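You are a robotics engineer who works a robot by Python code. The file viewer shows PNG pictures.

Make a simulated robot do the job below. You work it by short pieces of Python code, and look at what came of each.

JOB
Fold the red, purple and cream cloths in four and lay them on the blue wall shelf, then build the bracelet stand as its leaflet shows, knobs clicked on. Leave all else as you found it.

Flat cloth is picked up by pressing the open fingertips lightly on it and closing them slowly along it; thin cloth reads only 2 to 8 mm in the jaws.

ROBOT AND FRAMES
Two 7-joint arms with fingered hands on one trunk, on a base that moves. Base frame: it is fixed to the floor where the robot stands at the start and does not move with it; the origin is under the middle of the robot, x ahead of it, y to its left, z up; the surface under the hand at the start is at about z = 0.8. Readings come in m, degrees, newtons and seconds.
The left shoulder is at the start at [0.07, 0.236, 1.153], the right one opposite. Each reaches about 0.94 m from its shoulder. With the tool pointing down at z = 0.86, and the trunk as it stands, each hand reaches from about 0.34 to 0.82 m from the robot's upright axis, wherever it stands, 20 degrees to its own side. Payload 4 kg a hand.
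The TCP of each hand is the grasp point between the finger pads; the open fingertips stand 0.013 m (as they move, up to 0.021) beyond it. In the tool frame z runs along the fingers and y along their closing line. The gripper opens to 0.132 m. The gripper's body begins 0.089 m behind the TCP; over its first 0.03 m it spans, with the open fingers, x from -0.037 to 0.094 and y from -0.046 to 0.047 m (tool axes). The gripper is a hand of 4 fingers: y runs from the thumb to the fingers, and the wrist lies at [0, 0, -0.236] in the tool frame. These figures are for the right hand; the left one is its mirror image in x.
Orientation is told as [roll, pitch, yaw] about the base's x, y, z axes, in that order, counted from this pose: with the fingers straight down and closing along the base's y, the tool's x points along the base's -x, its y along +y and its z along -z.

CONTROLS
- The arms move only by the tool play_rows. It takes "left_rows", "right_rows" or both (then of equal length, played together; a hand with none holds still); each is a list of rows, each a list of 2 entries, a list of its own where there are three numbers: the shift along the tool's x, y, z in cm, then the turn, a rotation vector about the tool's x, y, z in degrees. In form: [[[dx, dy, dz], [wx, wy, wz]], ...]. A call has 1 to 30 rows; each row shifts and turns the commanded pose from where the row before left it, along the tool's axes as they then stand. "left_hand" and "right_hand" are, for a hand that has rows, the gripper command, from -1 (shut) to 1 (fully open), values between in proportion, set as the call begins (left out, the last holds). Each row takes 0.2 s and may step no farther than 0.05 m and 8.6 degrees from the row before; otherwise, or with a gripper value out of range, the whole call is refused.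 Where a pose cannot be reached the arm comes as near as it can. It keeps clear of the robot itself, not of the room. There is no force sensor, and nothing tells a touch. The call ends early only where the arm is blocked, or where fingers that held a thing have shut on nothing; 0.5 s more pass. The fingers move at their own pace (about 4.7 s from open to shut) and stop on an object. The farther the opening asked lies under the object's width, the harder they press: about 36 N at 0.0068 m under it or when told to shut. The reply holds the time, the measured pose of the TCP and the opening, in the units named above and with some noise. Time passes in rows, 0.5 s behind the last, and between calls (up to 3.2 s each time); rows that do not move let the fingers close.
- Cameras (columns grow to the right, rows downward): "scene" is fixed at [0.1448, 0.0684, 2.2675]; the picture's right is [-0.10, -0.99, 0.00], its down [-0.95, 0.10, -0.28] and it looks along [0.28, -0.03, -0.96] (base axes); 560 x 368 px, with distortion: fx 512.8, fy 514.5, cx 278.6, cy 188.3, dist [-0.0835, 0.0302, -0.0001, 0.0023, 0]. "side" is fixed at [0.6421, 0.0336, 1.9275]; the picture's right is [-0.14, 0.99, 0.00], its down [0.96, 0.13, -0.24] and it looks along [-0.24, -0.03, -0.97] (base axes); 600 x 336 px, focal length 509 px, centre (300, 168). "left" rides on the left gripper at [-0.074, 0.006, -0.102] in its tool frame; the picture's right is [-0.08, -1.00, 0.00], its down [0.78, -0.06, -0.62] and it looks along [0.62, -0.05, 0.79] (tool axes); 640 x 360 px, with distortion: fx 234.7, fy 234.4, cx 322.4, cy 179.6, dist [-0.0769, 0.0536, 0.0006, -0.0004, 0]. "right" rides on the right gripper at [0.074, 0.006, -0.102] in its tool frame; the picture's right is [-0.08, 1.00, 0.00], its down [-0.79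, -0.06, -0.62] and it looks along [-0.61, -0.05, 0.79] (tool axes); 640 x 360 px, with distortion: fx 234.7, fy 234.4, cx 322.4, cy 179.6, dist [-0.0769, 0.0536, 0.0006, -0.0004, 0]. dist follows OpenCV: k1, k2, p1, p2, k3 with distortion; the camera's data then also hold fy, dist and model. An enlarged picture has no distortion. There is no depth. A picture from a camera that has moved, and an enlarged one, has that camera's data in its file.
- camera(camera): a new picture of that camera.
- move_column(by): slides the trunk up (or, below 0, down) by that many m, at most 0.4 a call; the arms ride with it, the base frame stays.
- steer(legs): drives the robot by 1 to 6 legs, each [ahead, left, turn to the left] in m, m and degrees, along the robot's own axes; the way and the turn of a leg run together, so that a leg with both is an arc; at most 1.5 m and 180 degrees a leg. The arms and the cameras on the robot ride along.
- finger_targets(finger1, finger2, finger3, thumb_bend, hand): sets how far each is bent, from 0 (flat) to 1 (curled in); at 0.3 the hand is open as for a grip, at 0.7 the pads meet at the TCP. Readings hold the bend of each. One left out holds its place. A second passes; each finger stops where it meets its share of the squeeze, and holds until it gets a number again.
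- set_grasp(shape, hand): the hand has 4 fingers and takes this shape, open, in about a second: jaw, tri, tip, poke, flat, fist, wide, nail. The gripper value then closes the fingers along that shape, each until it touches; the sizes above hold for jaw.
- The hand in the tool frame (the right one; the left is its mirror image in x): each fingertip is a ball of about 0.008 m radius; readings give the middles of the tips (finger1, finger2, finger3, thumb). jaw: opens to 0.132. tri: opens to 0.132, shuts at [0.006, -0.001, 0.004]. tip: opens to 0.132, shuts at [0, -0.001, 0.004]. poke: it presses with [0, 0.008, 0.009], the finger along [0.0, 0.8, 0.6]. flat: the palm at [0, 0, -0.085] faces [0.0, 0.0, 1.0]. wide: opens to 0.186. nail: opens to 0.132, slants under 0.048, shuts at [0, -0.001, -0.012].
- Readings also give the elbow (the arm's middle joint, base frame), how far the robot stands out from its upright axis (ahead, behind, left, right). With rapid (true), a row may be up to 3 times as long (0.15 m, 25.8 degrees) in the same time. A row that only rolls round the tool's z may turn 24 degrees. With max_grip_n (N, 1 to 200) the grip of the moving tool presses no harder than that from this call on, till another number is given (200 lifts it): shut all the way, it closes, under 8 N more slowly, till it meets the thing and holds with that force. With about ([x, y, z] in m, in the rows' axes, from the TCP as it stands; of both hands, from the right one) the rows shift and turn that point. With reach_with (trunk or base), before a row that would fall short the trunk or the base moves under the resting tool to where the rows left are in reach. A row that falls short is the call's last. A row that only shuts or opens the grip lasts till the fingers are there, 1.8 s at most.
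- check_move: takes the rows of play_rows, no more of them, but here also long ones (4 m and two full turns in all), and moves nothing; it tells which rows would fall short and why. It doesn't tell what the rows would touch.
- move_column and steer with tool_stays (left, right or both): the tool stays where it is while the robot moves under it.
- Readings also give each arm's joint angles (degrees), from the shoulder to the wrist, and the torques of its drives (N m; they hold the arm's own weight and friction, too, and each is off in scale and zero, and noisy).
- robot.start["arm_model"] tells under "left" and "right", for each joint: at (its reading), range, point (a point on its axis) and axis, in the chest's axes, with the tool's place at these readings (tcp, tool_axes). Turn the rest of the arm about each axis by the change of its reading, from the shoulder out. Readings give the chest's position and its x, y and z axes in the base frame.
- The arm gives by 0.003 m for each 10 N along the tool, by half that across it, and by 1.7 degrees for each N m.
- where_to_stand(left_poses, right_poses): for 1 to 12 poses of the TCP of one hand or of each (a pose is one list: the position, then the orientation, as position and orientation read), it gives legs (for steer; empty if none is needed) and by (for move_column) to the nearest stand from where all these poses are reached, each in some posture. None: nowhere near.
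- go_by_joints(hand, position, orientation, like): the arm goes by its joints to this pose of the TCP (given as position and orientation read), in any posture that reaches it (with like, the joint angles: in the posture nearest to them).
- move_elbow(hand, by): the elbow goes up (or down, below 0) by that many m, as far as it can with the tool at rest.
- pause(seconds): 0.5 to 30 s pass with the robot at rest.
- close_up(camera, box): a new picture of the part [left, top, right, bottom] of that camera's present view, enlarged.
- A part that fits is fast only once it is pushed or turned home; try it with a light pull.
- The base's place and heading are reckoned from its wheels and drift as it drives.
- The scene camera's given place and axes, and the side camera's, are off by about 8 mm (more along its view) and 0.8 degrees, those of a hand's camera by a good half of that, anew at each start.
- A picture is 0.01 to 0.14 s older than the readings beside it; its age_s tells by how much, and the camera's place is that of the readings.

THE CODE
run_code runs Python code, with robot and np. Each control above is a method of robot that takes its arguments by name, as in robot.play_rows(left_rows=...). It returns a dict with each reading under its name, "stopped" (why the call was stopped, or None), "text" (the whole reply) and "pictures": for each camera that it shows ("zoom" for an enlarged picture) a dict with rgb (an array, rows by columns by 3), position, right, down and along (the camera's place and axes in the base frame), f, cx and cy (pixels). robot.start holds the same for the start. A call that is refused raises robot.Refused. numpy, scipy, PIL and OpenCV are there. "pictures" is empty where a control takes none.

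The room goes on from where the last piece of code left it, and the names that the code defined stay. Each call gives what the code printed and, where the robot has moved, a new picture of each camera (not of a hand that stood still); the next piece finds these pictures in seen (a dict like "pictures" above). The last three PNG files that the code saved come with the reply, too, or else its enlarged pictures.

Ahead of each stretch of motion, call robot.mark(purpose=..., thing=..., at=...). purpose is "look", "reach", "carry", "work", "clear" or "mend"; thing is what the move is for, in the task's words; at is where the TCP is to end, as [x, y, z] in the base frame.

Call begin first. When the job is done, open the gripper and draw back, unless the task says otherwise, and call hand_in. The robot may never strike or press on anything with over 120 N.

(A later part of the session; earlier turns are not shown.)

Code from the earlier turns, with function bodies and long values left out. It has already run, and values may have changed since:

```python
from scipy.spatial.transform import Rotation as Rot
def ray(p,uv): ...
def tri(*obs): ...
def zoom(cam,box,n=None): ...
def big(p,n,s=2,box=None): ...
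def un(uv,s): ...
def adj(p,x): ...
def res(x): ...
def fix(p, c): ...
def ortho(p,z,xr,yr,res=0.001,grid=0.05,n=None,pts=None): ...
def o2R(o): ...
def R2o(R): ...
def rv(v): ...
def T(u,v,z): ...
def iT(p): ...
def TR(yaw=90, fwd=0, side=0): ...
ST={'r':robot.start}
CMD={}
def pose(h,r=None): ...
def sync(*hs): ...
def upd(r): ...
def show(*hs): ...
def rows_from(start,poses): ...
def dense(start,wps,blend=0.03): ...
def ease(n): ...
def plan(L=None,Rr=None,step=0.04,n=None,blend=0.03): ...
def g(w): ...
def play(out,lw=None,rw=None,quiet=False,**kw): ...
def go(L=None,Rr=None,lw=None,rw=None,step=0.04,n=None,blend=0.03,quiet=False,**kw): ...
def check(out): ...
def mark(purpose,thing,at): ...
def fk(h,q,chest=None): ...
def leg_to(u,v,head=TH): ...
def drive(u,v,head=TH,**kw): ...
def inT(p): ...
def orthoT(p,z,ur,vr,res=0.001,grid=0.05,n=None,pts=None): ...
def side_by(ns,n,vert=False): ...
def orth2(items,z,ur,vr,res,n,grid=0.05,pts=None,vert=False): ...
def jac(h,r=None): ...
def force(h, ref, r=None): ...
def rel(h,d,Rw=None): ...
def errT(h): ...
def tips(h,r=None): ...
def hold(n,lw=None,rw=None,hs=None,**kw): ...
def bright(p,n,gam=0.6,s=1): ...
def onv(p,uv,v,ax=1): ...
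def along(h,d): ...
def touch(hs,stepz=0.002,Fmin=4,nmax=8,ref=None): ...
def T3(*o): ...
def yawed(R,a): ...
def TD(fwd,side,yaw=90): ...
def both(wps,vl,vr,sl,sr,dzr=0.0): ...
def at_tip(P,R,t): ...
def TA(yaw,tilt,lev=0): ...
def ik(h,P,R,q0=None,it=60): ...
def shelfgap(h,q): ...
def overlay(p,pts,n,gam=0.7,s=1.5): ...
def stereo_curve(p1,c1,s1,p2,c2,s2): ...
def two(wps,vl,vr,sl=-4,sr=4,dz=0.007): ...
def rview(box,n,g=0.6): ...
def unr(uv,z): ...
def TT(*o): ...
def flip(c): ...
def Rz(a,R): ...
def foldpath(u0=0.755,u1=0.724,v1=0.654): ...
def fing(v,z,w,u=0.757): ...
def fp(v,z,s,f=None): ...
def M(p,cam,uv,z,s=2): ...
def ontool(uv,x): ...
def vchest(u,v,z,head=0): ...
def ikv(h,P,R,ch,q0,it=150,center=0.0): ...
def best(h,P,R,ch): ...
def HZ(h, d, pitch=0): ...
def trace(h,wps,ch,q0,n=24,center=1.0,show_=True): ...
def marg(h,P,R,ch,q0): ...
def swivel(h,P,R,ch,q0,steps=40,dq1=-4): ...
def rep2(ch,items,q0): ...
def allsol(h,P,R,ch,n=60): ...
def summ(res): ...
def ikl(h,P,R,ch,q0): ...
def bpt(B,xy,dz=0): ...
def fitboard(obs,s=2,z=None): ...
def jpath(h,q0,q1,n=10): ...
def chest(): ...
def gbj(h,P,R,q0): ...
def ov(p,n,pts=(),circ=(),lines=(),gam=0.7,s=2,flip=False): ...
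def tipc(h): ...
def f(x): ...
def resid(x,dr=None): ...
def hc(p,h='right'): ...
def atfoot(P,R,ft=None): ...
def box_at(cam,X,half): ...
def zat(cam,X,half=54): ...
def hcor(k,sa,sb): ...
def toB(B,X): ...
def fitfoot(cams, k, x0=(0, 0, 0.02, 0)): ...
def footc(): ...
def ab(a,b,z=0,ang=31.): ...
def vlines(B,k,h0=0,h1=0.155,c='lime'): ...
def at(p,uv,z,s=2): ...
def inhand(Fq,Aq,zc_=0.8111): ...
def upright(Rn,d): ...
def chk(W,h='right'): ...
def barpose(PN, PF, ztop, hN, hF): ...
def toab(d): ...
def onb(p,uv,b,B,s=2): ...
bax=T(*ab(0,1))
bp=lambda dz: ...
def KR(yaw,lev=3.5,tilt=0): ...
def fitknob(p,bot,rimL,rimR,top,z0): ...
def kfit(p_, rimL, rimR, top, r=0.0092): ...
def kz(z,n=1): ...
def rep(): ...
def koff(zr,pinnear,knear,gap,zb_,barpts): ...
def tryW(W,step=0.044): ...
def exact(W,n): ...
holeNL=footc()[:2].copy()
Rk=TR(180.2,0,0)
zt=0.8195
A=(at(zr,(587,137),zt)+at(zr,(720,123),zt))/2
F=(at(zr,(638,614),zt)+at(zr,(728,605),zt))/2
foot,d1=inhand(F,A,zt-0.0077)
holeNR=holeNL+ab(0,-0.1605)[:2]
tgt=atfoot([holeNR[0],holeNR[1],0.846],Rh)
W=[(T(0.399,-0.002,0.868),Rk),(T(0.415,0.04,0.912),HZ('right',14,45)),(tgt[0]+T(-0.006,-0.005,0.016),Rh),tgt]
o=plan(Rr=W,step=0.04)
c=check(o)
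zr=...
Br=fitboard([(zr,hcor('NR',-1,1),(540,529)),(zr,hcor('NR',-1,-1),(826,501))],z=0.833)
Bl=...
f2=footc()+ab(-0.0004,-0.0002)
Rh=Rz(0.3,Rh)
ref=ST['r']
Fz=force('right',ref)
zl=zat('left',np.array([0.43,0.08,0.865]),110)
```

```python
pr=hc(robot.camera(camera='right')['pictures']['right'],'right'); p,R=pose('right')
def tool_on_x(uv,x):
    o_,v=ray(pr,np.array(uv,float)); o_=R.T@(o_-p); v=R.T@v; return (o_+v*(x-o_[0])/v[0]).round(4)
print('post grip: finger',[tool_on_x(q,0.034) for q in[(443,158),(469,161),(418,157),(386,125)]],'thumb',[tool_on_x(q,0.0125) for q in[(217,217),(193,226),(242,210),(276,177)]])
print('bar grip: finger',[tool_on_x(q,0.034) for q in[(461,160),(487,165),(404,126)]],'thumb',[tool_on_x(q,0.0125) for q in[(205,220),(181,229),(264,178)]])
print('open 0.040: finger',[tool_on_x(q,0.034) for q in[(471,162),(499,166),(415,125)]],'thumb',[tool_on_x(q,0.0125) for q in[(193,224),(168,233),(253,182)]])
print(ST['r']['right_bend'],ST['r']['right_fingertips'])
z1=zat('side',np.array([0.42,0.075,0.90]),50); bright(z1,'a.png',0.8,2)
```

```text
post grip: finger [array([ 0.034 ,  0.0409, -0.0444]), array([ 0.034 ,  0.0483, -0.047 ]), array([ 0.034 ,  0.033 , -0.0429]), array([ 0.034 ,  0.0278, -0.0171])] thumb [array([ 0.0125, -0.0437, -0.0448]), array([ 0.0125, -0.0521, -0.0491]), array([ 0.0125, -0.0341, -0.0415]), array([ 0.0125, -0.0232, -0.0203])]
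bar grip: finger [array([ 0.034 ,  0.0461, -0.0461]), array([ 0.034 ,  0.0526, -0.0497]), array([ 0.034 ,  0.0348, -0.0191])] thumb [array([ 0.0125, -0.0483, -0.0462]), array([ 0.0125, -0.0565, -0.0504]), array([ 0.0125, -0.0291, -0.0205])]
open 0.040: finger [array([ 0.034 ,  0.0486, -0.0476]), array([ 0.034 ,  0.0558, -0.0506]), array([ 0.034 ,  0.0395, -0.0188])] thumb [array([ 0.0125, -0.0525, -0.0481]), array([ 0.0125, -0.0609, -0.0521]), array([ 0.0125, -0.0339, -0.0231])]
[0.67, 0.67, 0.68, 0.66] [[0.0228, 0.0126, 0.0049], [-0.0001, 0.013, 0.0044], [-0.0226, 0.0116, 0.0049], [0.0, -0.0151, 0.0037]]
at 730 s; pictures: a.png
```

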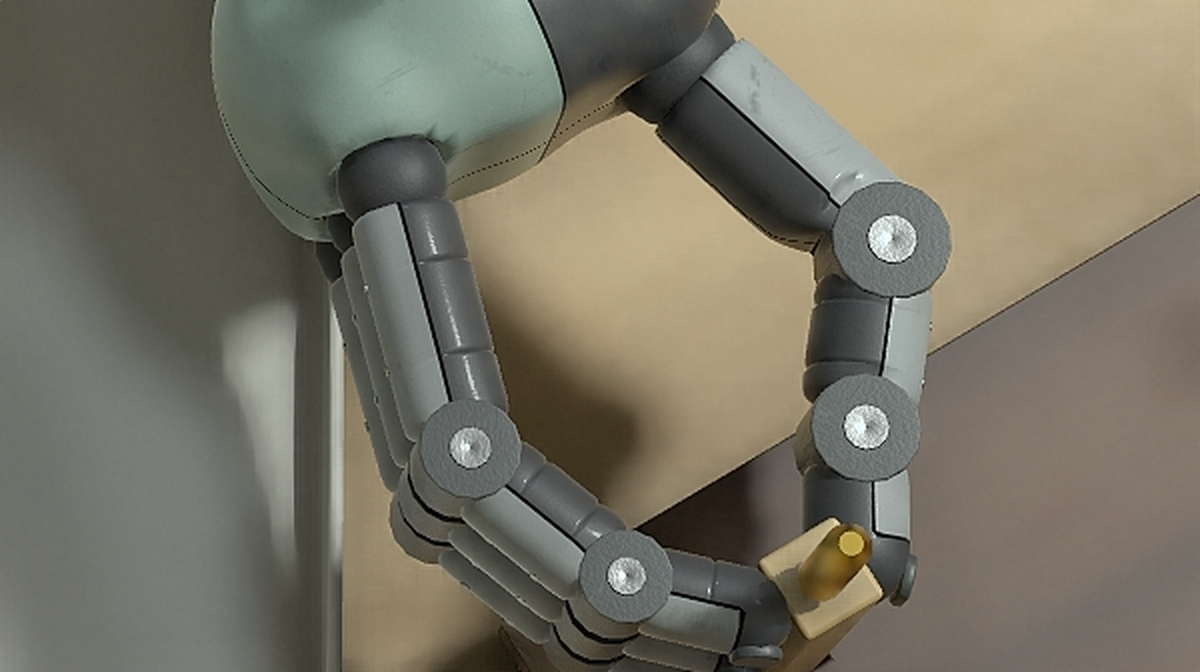

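```python
holeNR=footc()[:2].copy(); print(holeNR)
mark('clear','second short post',T(0.428,0.083,0.888))
go(Rr=[rel('right',[0,0,0.003])],n=1,quiet=True)
hold(2,rw=0.042,quiet=True)
Rb=KR(-0.5,3)
W=[(T(0.428,0.083,0.888),Rh),(T(0.39,0.01,0.91),TR(230,10,35)),(T(0.39,-0.07,0.905),TR(280,0,25)),(T(0.405,-0.15,0.895),TR(330,0,10)),(T(0.420,-0.2225,0.880),Rb),(T(0.420,-0.2225,0.850),Rb)]
o=exact(W,30)
for p_,R_ in o['right'][:16]:
    print(iT(p_).round(3),'cam',iT(p_+R_@[0.10,0,-0.11]).round(2),'knuck',iT(p_+R_@[0.03,0.065,-0.04]).round(2),iT(p_+R_@[0.0,-0.065,-0.04]).round(2),'block',iT(p_+R_@[-0.052,0,-0.14]).round(3))
```

```text
[0.4665 0.1044]
30 2.7 7.4 every row is in reach | right fingertips at the last pose, as now bent (base frame): [[0.417, -0.144, 0.847], [0
[0.448 0.094 0.88 ] cam [0.35 0.04 0.98] knuck [0.44 0.02 0.91] [0.38 0.13 0.88] block [0.325 0.025 0.828]
[0.427 0.08  0.889] cam [0.33 0.03 0.99] knuck [0.43 0.   0.92] [0.36 0.12 0.89] block [0.304 0.008 0.843]
[0.422 0.071 0.891] cam [0.34 0.02 1.01] knuck [ 0.43 -0.    0.93] [0.35 0.1  0.9 ] block [ 0.299 -0.009  0.863]
[0.418 0.063 0.894] cam [0.36 0.02 1.02] knuck [ 0.43 -0.01  0.93] [0.35 0.09 0.91] block [ 0.298 -0.025  0.882]
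[0.413 0.055 0.896] cam [0.37 0.01 1.03] knuck [ 0.44 -0.01  0.94] [0.34 0.08 0.91] block [ 0.298 -0.04   0.902]
[0.409 0.047 0.899] cam [0.38 0.01 1.04] knuck [ 0.44 -0.02  0.94] [0.34 0.07 0.92] block [ 0.3   -0.053  0.921]
[0.405 0.038 0.901] cam [0.39 0.   1.05] knuck [ 0.44 -0.02  0.94] [0.34 0.06 0.93] block [ 0.305 -0.066  0.939]
[0.4   0.03  0.904] cam [0.41 0.   1.05] knuck [ 0.45 -0.03  0.94] [0.34 0.05 0.94] block [ 0.311 -0.077  0.957]
[0.396 0.022 0.906] cam [0.42 0.   1.05] knuck [ 0.45 -0.03  0.94] [0.33 0.04 0.95] block [ 0.319 -0.087  0.974]
[0.392 0.013 0.909] cam [0.43 0.   1.05] knuck [ 0.45 -0.03  0.94] [0.33 0.03 0.96] block [ 0.328 -0.095  0.989]
[0.39  0.002 0.91 ] cam [0.43 0.   1.05] knuck [ 0.45 -0.04  0.94] [0.33 0.02 0.96] block [ 0.339 -0.109  0.996]
[ 0.39  -0.009  0.909] cam [0.42 0.   1.05] knuck [ 0.46 -0.04  0.95] [ 0.33 -0.    0.95] block [ 0.349 -0.122  0.997]
[ 0.39  -0.02   0.908] cam [ 0.42 -0.    1.05] knuck [ 0.46 -0.04  0.95] [ 0.33 -0.02  0.95] block [ 0.359 -0.135  0.999]
[ 0.39  -0.031  0.907] cam [ 0.41 -0.01  1.05] knuck [ 0.46 -0.04  0.95] [ 0.32 -0.04  0.95] block [ 0.368 -0.146  1.001]
[ 0.39  -0.043  0.907] cam [ 0.4  -0.01  1.05] knuck [ 0.46 -0.04  0.95] [ 0.32 -0.05  0.94] block [ 0.378 -0.156  1.003]
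[ 0.39  -0.054  0.906] cam [ 0.39 -0.02  1.05] knuck [ 0.45 -0.05  0.96] [ 0.32 -0.07  0.94] block [ 0.387 -0.165  1.006]
at 732 s; pictures: scene, right, side
```

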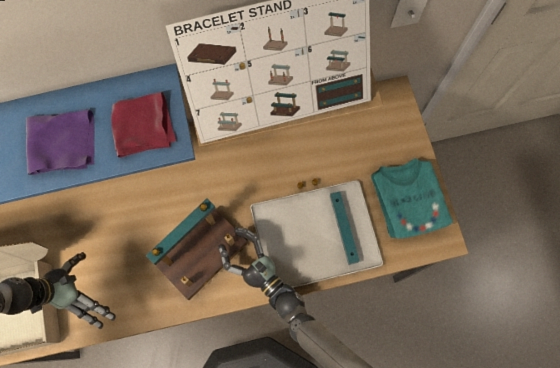

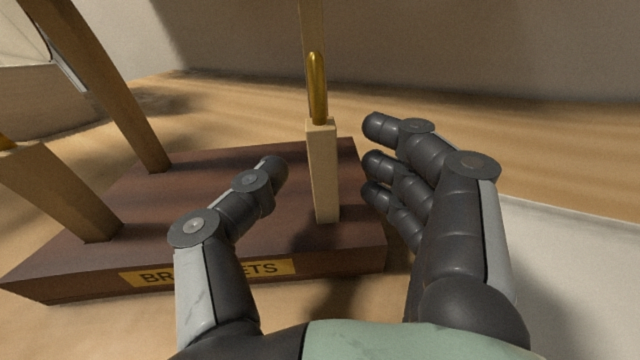

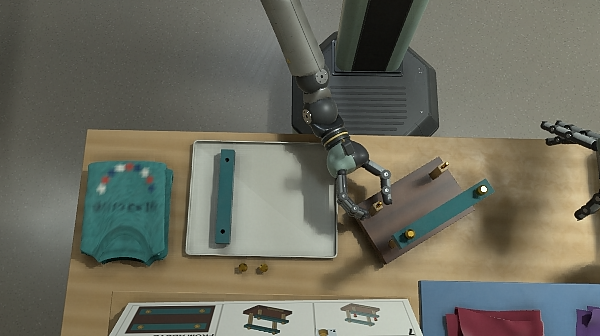

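```python
mark('reach','second bar',W[-1][0])
play(o)
zn=hc(zoom('right',[240,0,400,90]),'right'); bright(zn,'a.png',0.7,2)
zf=hc(zoom('right',[255,205,395,284]),'right'); bright(zf,'b.png',0.7,2); print(tips('right'))
z1=zat('side',np.array([0.42,0.185,0.92]),66); bright(z1,'c.png',0.8,2)
```

```text
right t=739.1 uvz [ 0.4197 -0.2239  0.851 ] err mm [-0.3 -1.4  1. ] deg [ 0.2  0.  -0.3] w 0.0424 q [47.1, 53.5, -73.7, 71.7, -62.4, -13.4, 11.1] elb [ 0.1745 -0.3106  1.294 ]
[[ 0.3975 -0.1956  0.8483]
 [ 0.4205 -0.1942  0.8476]
 [ 0.4434 -0.1954  0.8471]
 [ 0.4192 -0.255   0.8461]]
at 739 s; pictures: scene, right, side, a.png, b.png, c.png
```

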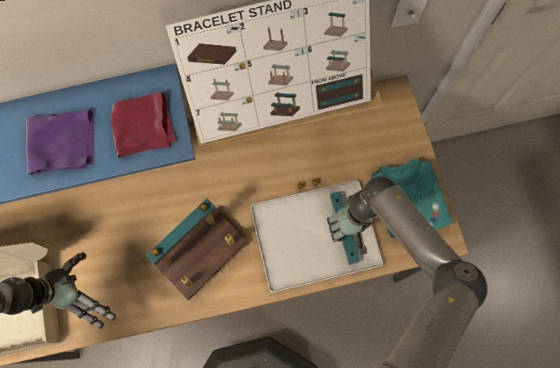

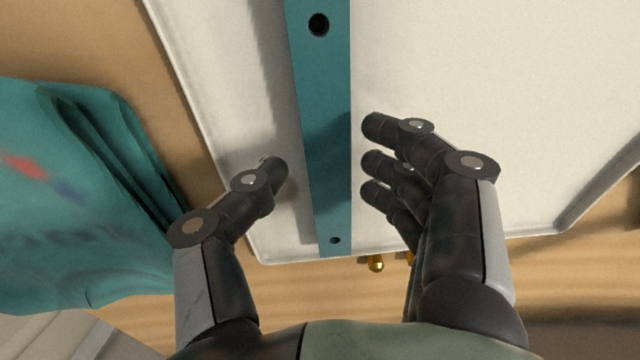

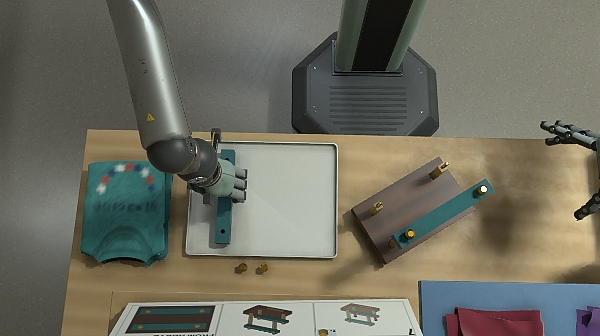

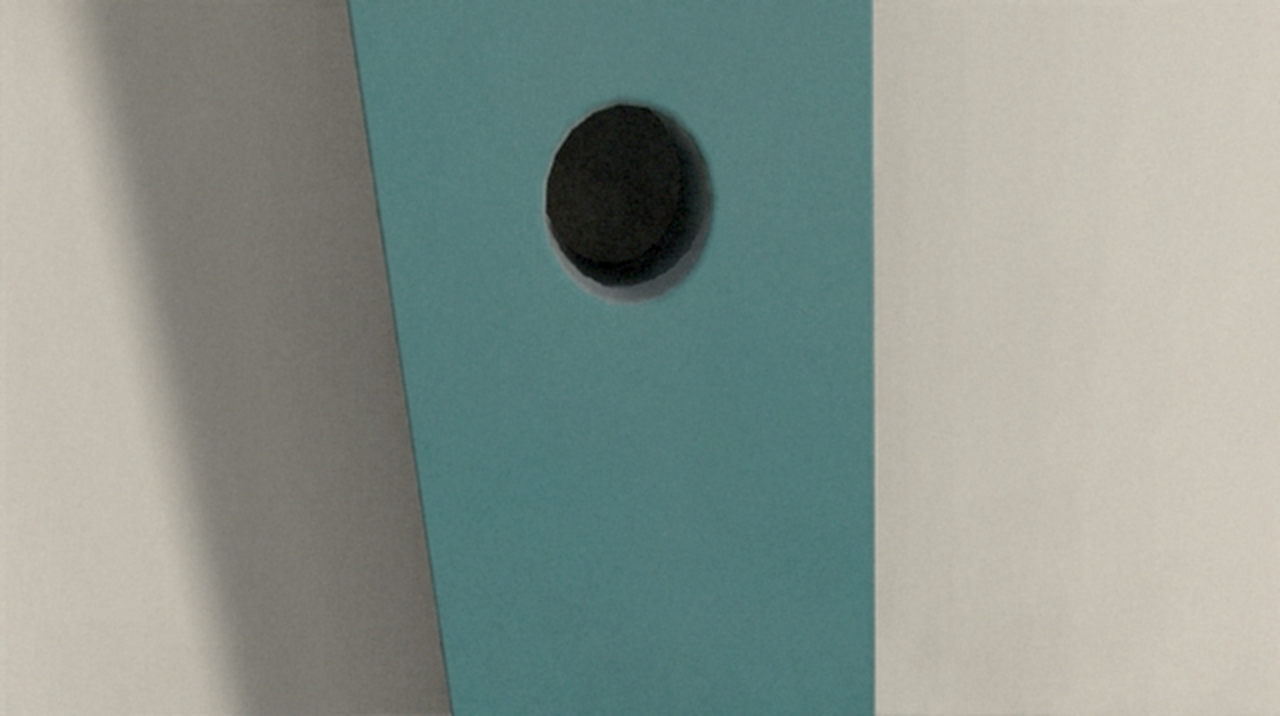

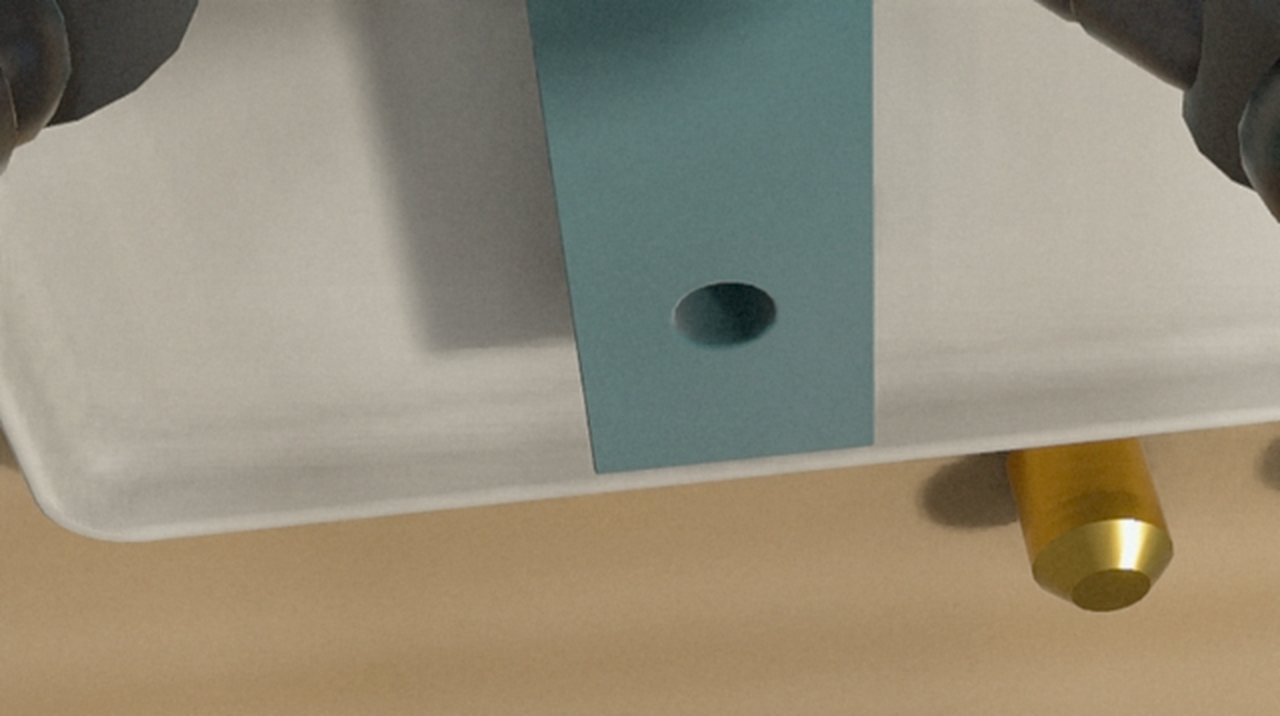

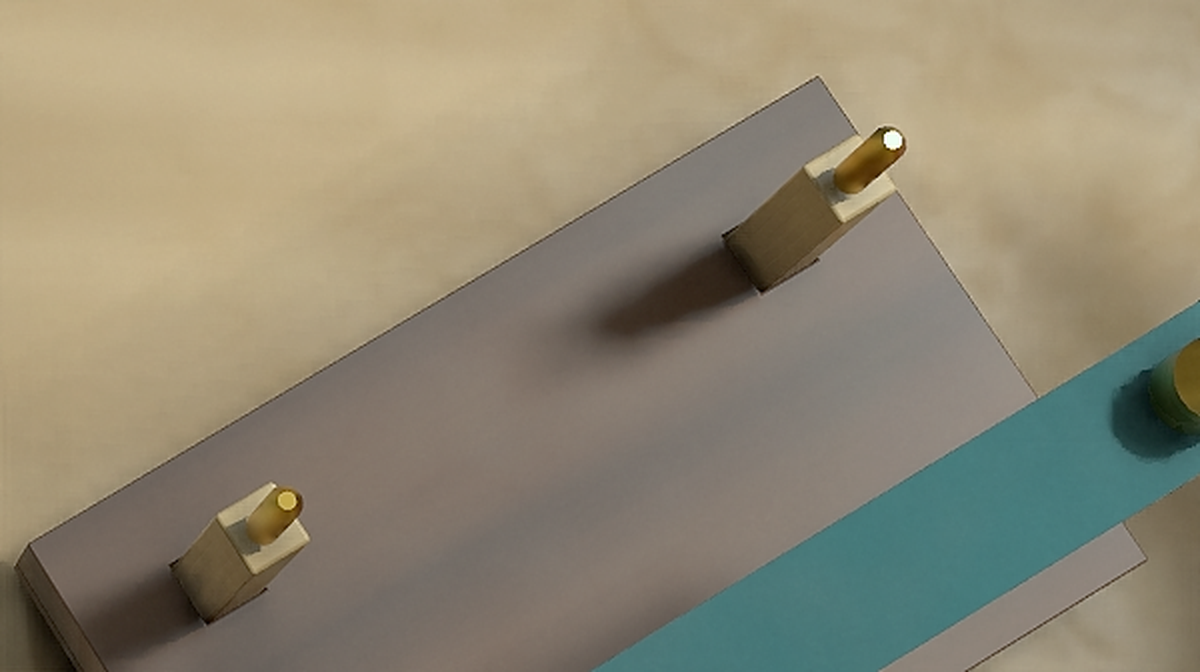

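```python
for z in (0.828,0.830,0.832):
    a=at(zn,(629,201),z);b=at(zf,(725,314),z);print(z,a.round(4),b.round(4),np.linalg.norm(a-b).round(4),np.degrees(np.arctan2(*(b-a)[[1,0]])).round(2))
sNL=at(z1,(892,139),0.9375); sNR=at(z1,(287,500),0.9375); print(sNL,sNR,np.linalg.norm(sNL-sNR))
PNL=sNL[:2]+[0.004,-0.0100]; PNR=sNR[:2]+[0.003,-0.0100]; print(PNL,PNR,holeNL,holeNR)
```

```text
0.828 [ 0.35   -0.2197  0.828 ] [ 0.5138 -0.2217  0.828 ] 0.1638 -0.7
0.83 [ 0.3499 -0.2197  0.83  ] [ 0.5112 -0.2217  0.83  ] 0.1613 -0.7
0.832 [ 0.3498 -0.2198  0.832 ] [ 0.5086 -0.2217  0.832 ] 0.1588 -0.7
[0.3781 0.25   0.9375] [0.4625 0.1136 0.9375] 0.16032548492437632
[0.3821 0.24  ] [0.4655 0.1036] [0.3841 0.2424] [0.4665 0.1044]
at 739 s; pictures: none, as the robot has not moved
```

```python
Rb=KR(-0.5,3); P1=T(0.4190,-0.2200,0.8270)
mark('reach','second bar',P1); ref=ST['r']
go(Rr=[(T(0.4190,-0.2203,0.840),Rb),(P1,Rb)],n=3,blend=0.003); print(force('right',ref).round(1))
hold(3,rw=0,max_grip_n=30); print(force('right',ref).round(1))
zn=hc(zoom('right',[250,0,370,68]),'right'); bright(zn,'a.png',0.7,2)
zf=hc(zoom('right',[265,225,385,293]),'right'); bright(zf,'b.png',0.7,2)
print(tips('right'))
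```

```text
right t=740.0 uvz [ 0.4187 -0.2212  0.8276] err mm [-0.3 -1.2  0.6] deg [ 0.2  0.1 -0.3] w 0.0424 q [45.7, 51.2, -74.5, 67.9, -59.8, -13.2, 9.3] elb [ 0.1777 -0.3008  1.2819]
[-0.3 -0.3  0.3]
right t=741.8 uvz [ 0.4187 -0.2212  0.8276] err mm [-0.3 -1.2  0.6] deg [ 0.2  0.  -0.3] w 0.0254 q [45.7, 51.2, -74.5, 68.0, -59.7, -13.2, 9.3] elb [ 0.1777 -0.3008  1.2819]
[ 0.1 -0.1 -0.5]
[[ 0.3958 -0.2007  0.8237]
 [ 0.418  -0.2017  0.8239]
 [ 0.4421 -0.2035  0.8238]
 [ 0.4179 -0.2432  0.8235]]
at 742 s; pictures: scene, right, side, a.png, b.png
```

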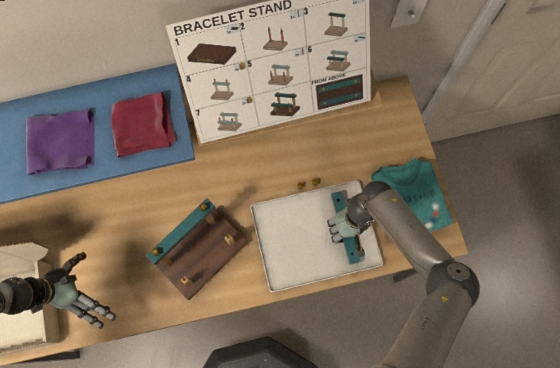

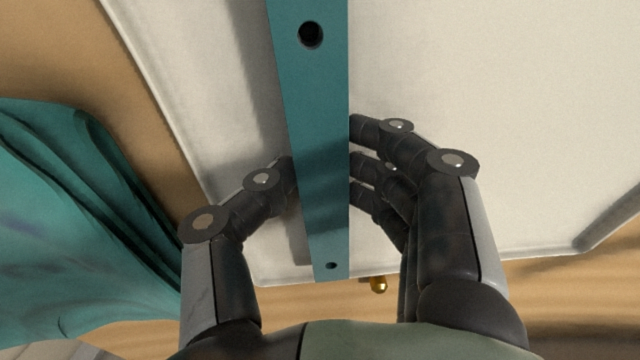

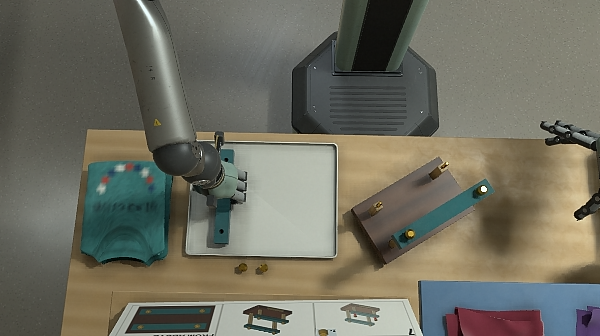

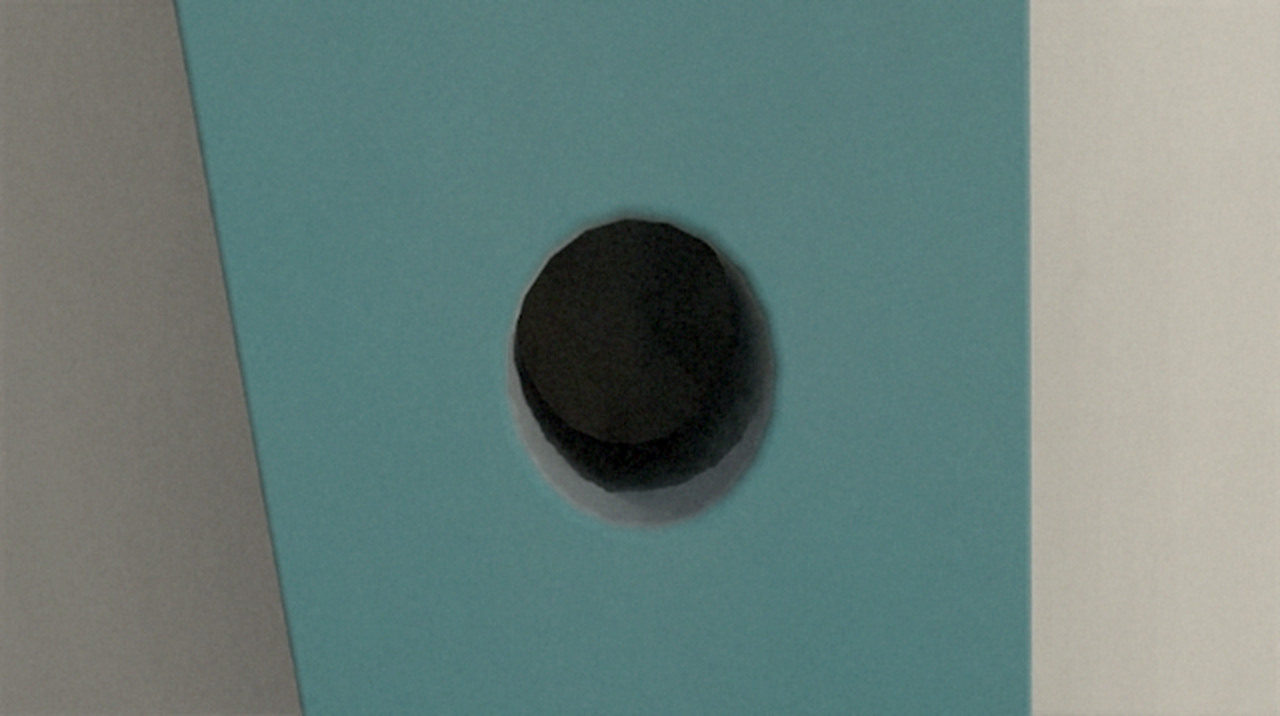

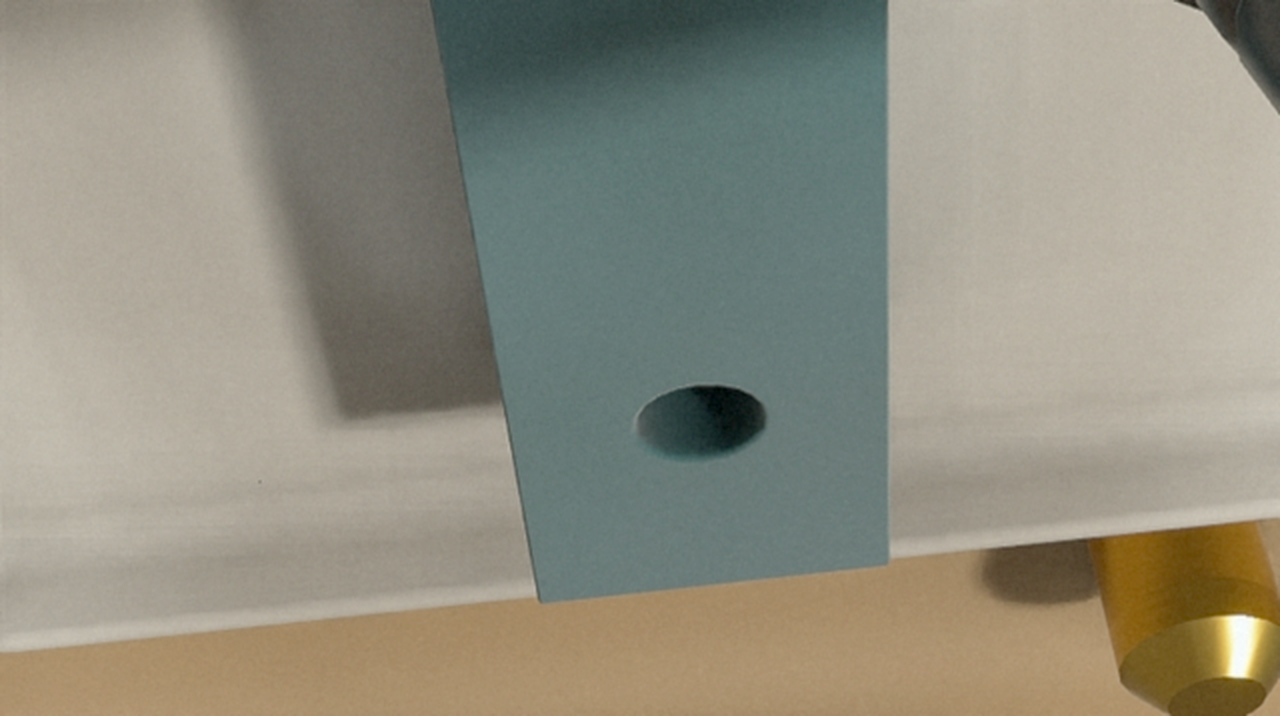

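```python
p,R=pose('right'); zt=0.8305
a=at(zn,(642,370),zt);b=at(zf,(701,422),zt);print(a,b,np.linalg.norm(a-b))
hN=R.T@(T(*a)-p); hF=R.T@(T(*b)-p); hM=(hN+hF)/2; print(hN,hF)
def barpose2(PN,PF,ztop,lev=3):
    d=iT(KR(0,lev)@(hF-hN)); want=np.degrees(np.arctan2(PF[1]-PN[1],PF[0]-PN[0])); have=np.degrees(np.arctan2(d[1],d[0]))
    R=KR(want-have,lev); mid=np.r_[(np.array(PN[:2])+np.array(PF[:2]))/2,ztop]; print('yaw',want-have)
    return (T(*mid)-R@hM,R)
PNL=np.array([0.3828,0.2408]);PNR=np.array([0.4658,0.1038])
tgt=barpose2(PNL,PNR,0.977,3.5); print(iT(tgt[0]))
W=[(T(0.417,-0.215,0.885),Rb),(T(0.385,-0.03,0.985),KR(-30,3)),(tgt[0]+T(*ab(-0.025,-0.03,0.012)),KR(-54,3.5)),(tgt[0]+[0,0,0.007],tgt[1]),tgt]
o=plan(Rr=W,step=0.037,blend=0.025); c=check(o)
Bn=[0.4585,0.1935,0.836,31.2]
for p_,R_ in o['right']:
    print('end',toB(Bn,iT(p_+R_@[-0.118,0.016,0.021])).round(3),'near',toB(Bn,iT(p_+R_@[0.094,0.016,0.021])).round(3),'knuck',toB(Bn,iT(p_+R_@[-0.033,0.058,-0.047])).round(3))
```

```text
[ 0.3501 -0.2215  0.8305] [ 0.5112 -0.2245  0.8305] 0.1611233630201968
[ 0.0685 -0.0012 -0.003 ] [-0.0926 -0.0018 -0.003 ]
yaw -58.54866272287539
[0.4195 0.1834 0.9741]
every row is in reach
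right fingertips at the last pose, as now bent (base frame): [[0.395, 0.262, 0.971], [0.409, 0.244, 0.971], [0.422, 0.226, 0.971], [0.376, 0.218, 0.97]]
end [-0.138 -0.38  -0.016] near [-0.319 -0.268 -0.016] knuck [-0.191 -0.302  0.054]
end [-0.138 -0.377  0.011] near [-0.318 -0.266  0.011] knuck [-0.19  -0.3    0.081]
end [-0.133 -0.363  0.039] near [-0.308 -0.243  0.039] knuck [-0.181 -0.283  0.109]
end [-0.127 -0.342  0.056] near [-0.29  -0.206  0.056] knuck [-0.167 -0.258  0.127]
end [-0.121 -0.321  0.074] near [-0.271 -0.171  0.074] knuck [-0.154 -0.234  0.144]
end [-0.116 -0.299  0.091] near [-0.252 -0.136  0.091] knuck [-0.141 -0.209  0.161]
end [-0.111 -0.276  0.108] near [-0.232 -0.102  0.108] knuck [-0.128 -0.184  0.179]
end [-0.107 -0.252  0.125] near [-0.212 -0.068  0.125] knuck [-0.116 -0.16   0.195]
end [-0.094 -0.23   0.129] near [-0.182 -0.037  0.129] knuck [-0.094 -0.136  0.199]
end [-0.079 -0.207  0.129] near [-0.15  -0.007  0.129] knuck [-0.071 -0.114  0.2  ]
end [-0.064 -0.183  0.13 ] near [-0.118  0.022  0.13 ] knuck [-0.049 -0.091  0.2  ]
end [-0.05  -0.159  0.13 ] near [-0.085  0.05   0.13 ] knuck [-0.027 -0.069  0.2  ]
end [-0.036 -0.133  0.13 ] near [-0.053  0.078  0.13 ] knuck [-0.005 -0.045  0.2  ]
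end [-0.025 -0.114  0.126] near [-0.03   0.098  0.126] knuck [ 0.011 -0.028  0.196]
end [-0.021 -0.106  0.118] near [-0.022  0.106  0.118] knuck [ 0.017 -0.021  0.189]
at 742 s; pictures: scene, side
```

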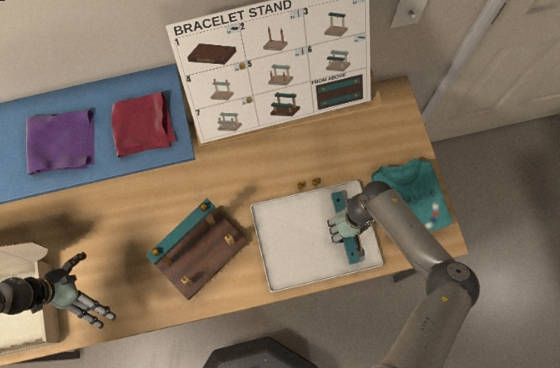

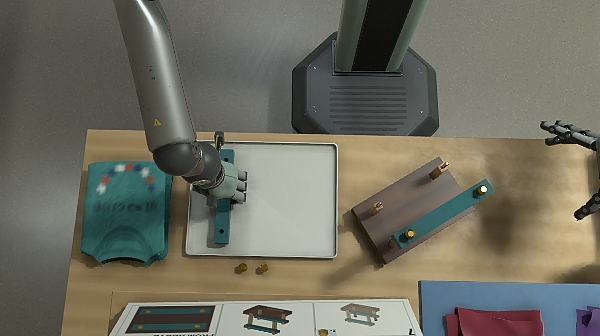

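```python
mark('carry','second bar',tgt[0])
play(o)
zn=hc(zoom('right',[250,0,370,68]),'right'); bright(zn,'a.png',0.7,2)
z3=zat('left',np.array([0.42,0.19,0.965]),100); bright(z3,'b.png',0.7,2)
z1b=zat('side',np.array([0.465,0.12,0.965]),40); bright(z1b,'c.png',0.8,2)
```

```text
right t=745.4 uvz [0.4187 0.1833 0.9743] err mm [-0.8 -0.1  0.2] deg [-0.1 -0.1  0.1] w 0.0254 q [79.1, 11.7, -103.8, 89.0, -71.2, -13.2, 134.9] elb [ 0.3388 -0.0901  1.3718]
at 745 s; pictures: scene, right, side, a.png, b.png, c.png
```

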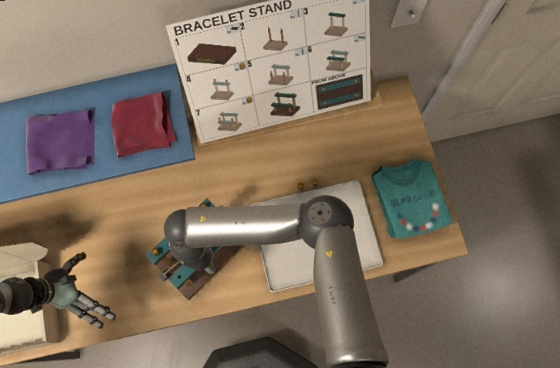

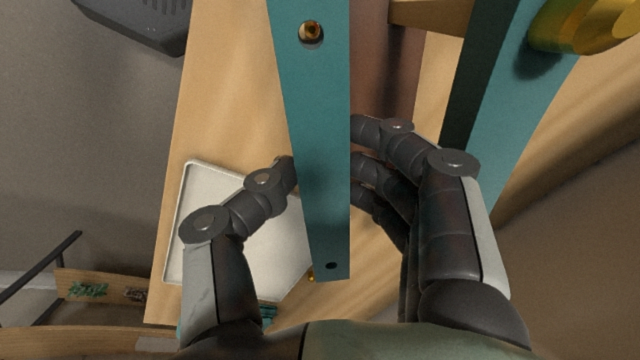

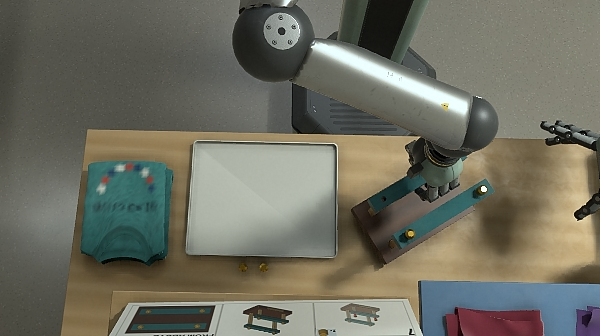

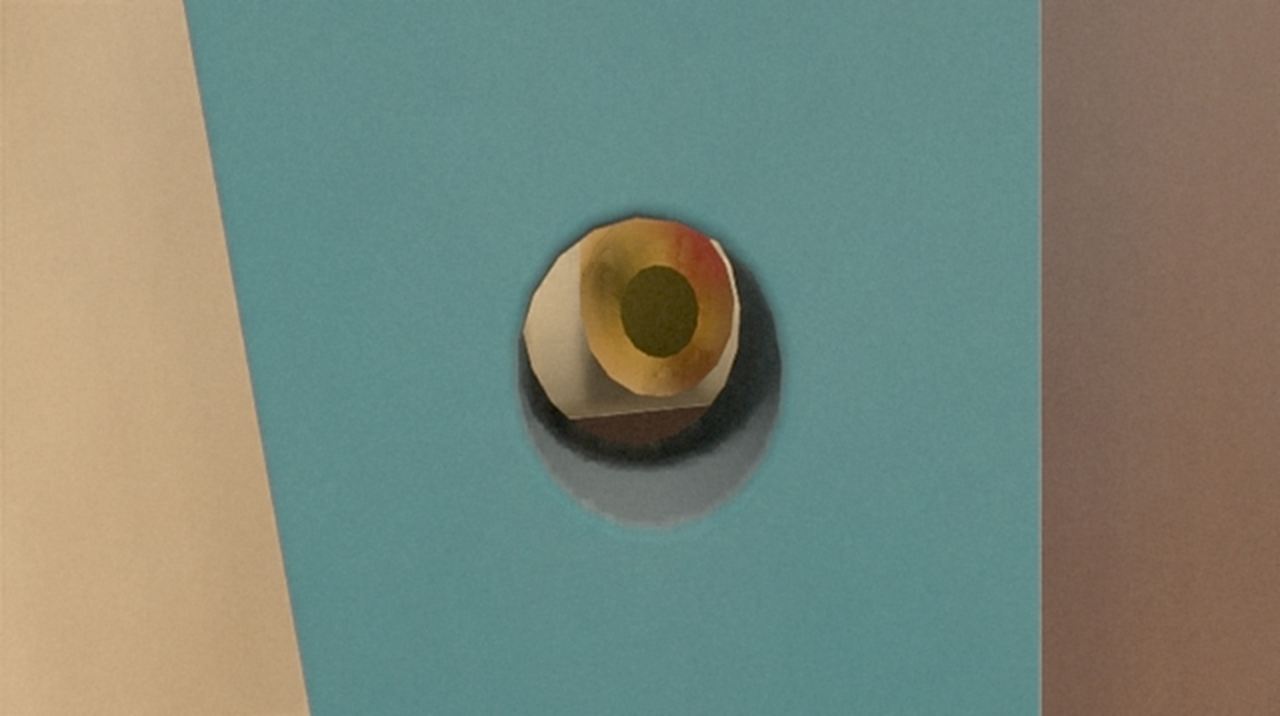

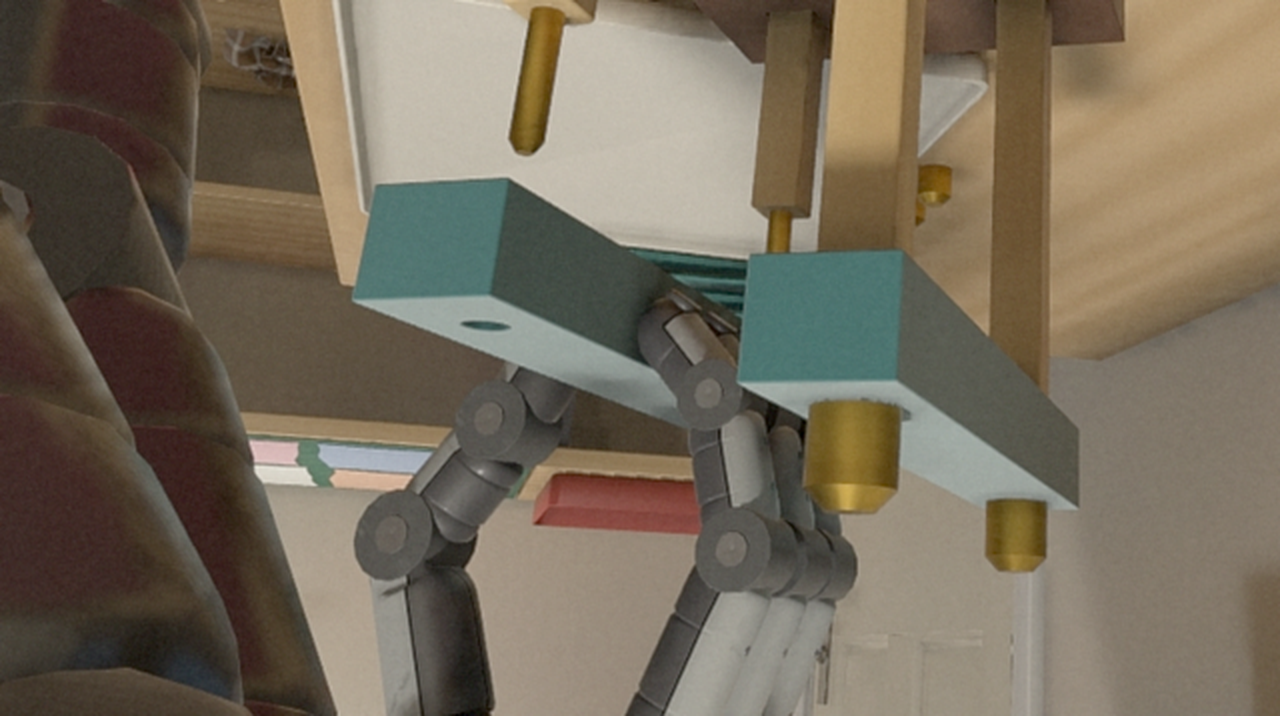

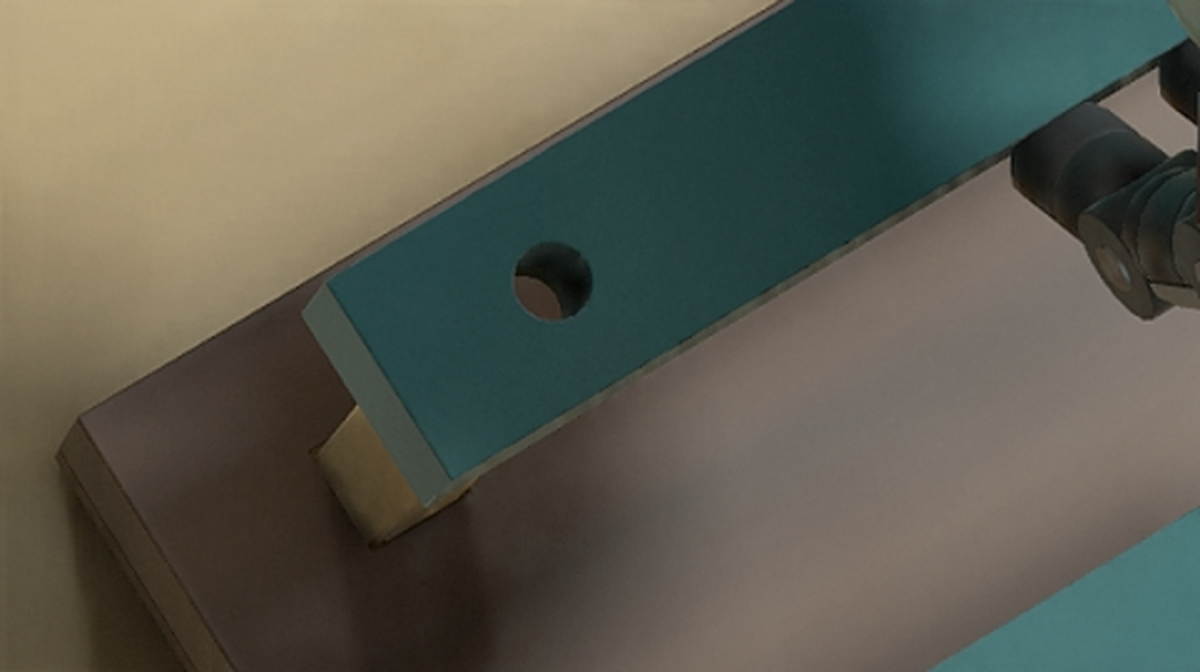

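```python
pin=at(zn,(659,311),0.9425); hole=at(zn,(649,370),0.9772); print(pin,hole,toab(pin-hole))
hole=at(z1b,(553,281),0.9375+0.0355); print(sNR,hole,toab(sNR-hole))
for nm,uv,b in [('pinL',(526,153),0.0802),('near back bot',(508,178),0.106),('near front bot',(375,185),0.106),('near back top',(491,295),0.106),('near front top',(352,301),0.106),('hole',(485,325),0.0805),('upper front',(739,384),0.106)]:
    print(nm,(onb(z3,uv,b,Bl)*1000).round(1))
```

```text
[0.383  0.2406 0.9425] [0.3815 0.2408 0.9772] [  1.1  -0.9 -34.7]
[0.4625 0.1136 0.9375] [0.4606 0.1144 0.973 ] [  1.2  -1.6 -35.5]
pinL [-40.2  80.2 104.1]
near back bot [-27.8 106.  118.8]
near front bot [-57.2 106.  119.2]
near back top [-27.  106.  142.3]
near front top [-56.7 106.  142.9]
hole [-42.6  80.5 142. ]
upper front [ 25.  106.  159.5]
at 745 s; pictures: none, as the robot has not moved
```

```python
print('knuckle',(onb(z3,(731,548),0.046,Bl)*1000).round(1),(onb(z3,(767,548),0.046,Bl)*1000).round(1))
p0,R0_=CMD['right']
mid=iT(p0+R0_@hM)+ab(0.0013,-0.0010)
Rn=Rot.from_rotvec(bax*np.radians(-1.2)).as_matrix()@R0_
bp=lambda dz:(T(*(mid+[0,0,dz]))-Rn@hM,Rn)
mark('work','second bar',bp(-0.050)[0]); ref=ST['r']
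go(Rr=[bp(-0.008),bp(-0.022)],n=4,blend=0.002); Fz=force('right',ref); print(Fz.round(1))
zn=hc(zoom('right',[250,0,370,68]),'right'); bright(zn,'a.png',0.7,2)
z3=zat('left',np.array([0.42,0.19,0.955]),100); bright(z3,'b.png',0.7,2)
```

```text
knuckle [  3.2  46.  182.3] [ 11.3  46.  182.2]
right t=746.4 uvz [0.4209 0.1832 0.9523] err mm [-0.3 -0.1  0.2] deg [-0.3  0.1  0.1] w 0.0254 q [76.9, 11.7, -105.0, 87.2, -68.4, -15.3, 132.8] elb [ 0.3355 -0.0905  1.3589]
[-0.  -0.6 -0. ]
at 746 s; pictures: scene, right, side, a.png, b.png
```

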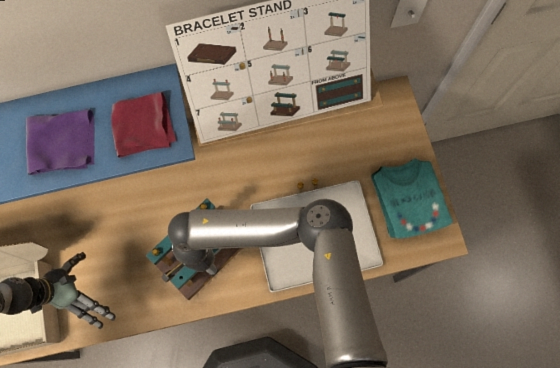

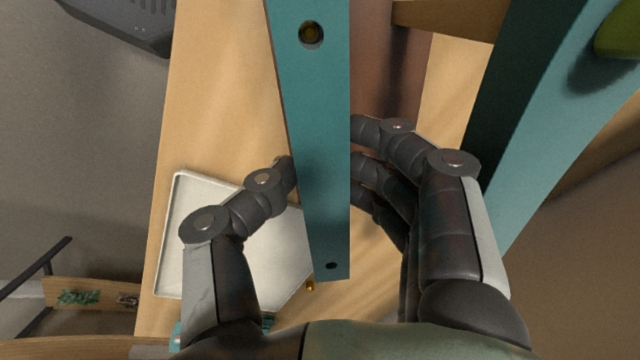

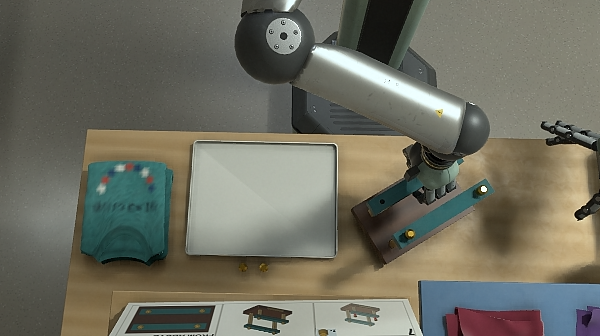

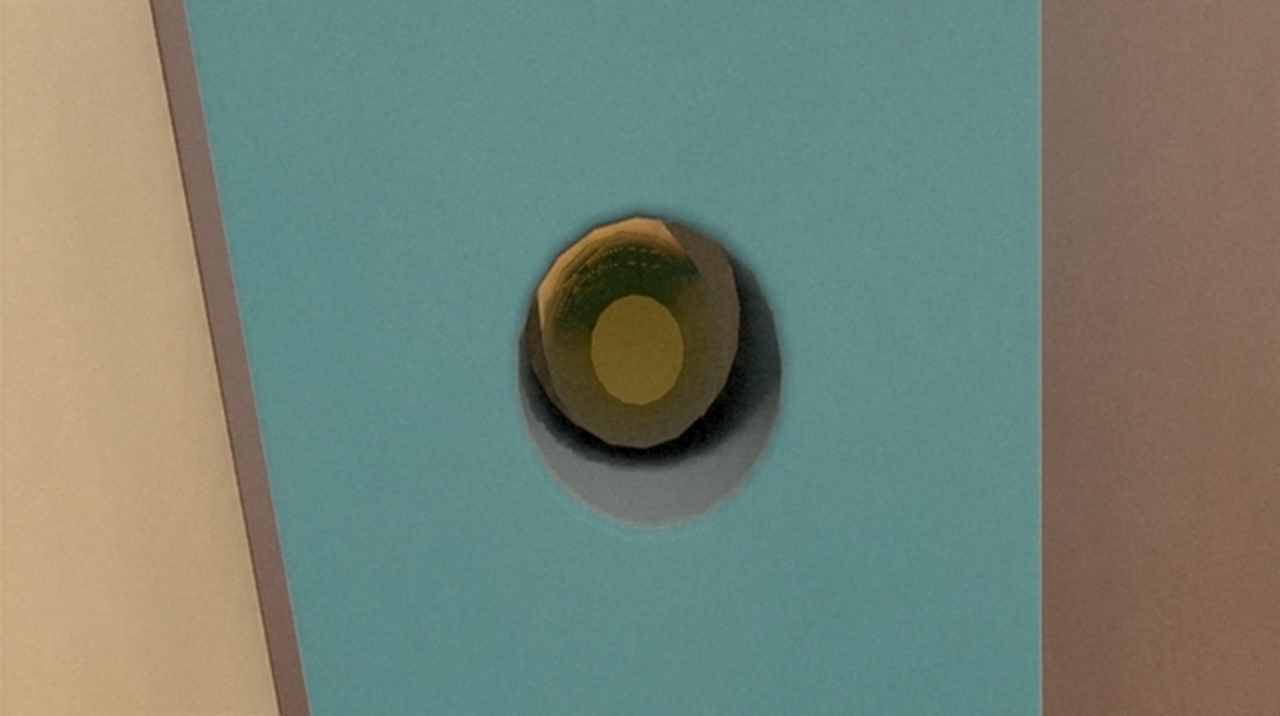

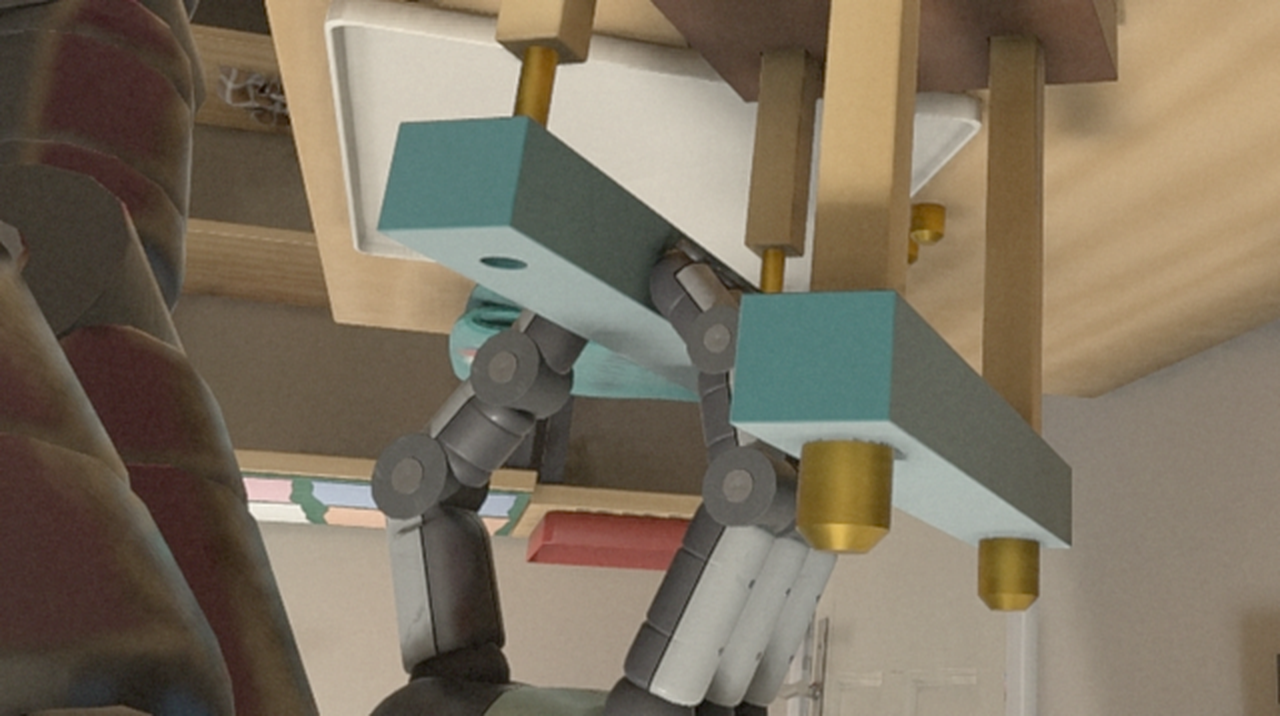

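```python
go(Rr=[bp(-0.0505)],n=5); print(force('right',ref).round(1))
zn=hc(zoom('right',[250,0,370,68]),'right'); bright(zn,'a.png',0.7,2)
z3=zat('left',np.array([0.42,0.19,0.935]),100); bright(z3,'b.png',0.7,2)
zs=zat('side',np.array([0.585,-0.145,0.81]),36); bright(zs,'c.png',0.8,2)
```

```text
right t=747.8 uvz [0.4213 0.1831 0.9258] err mm [ 0.1 -0.2  2.2] deg [-0.2 -0.   0.1] w 0.0257 q [74.4, 11.0, -106.2, 83.8, -65.7, -16.5, 130.1] elb [ 0.331  -0.086   1.3428]
[ 0.3 -0.8  5.9]
at 748 s; pictures: scene, right, side, a.png, b.png, c.png
```

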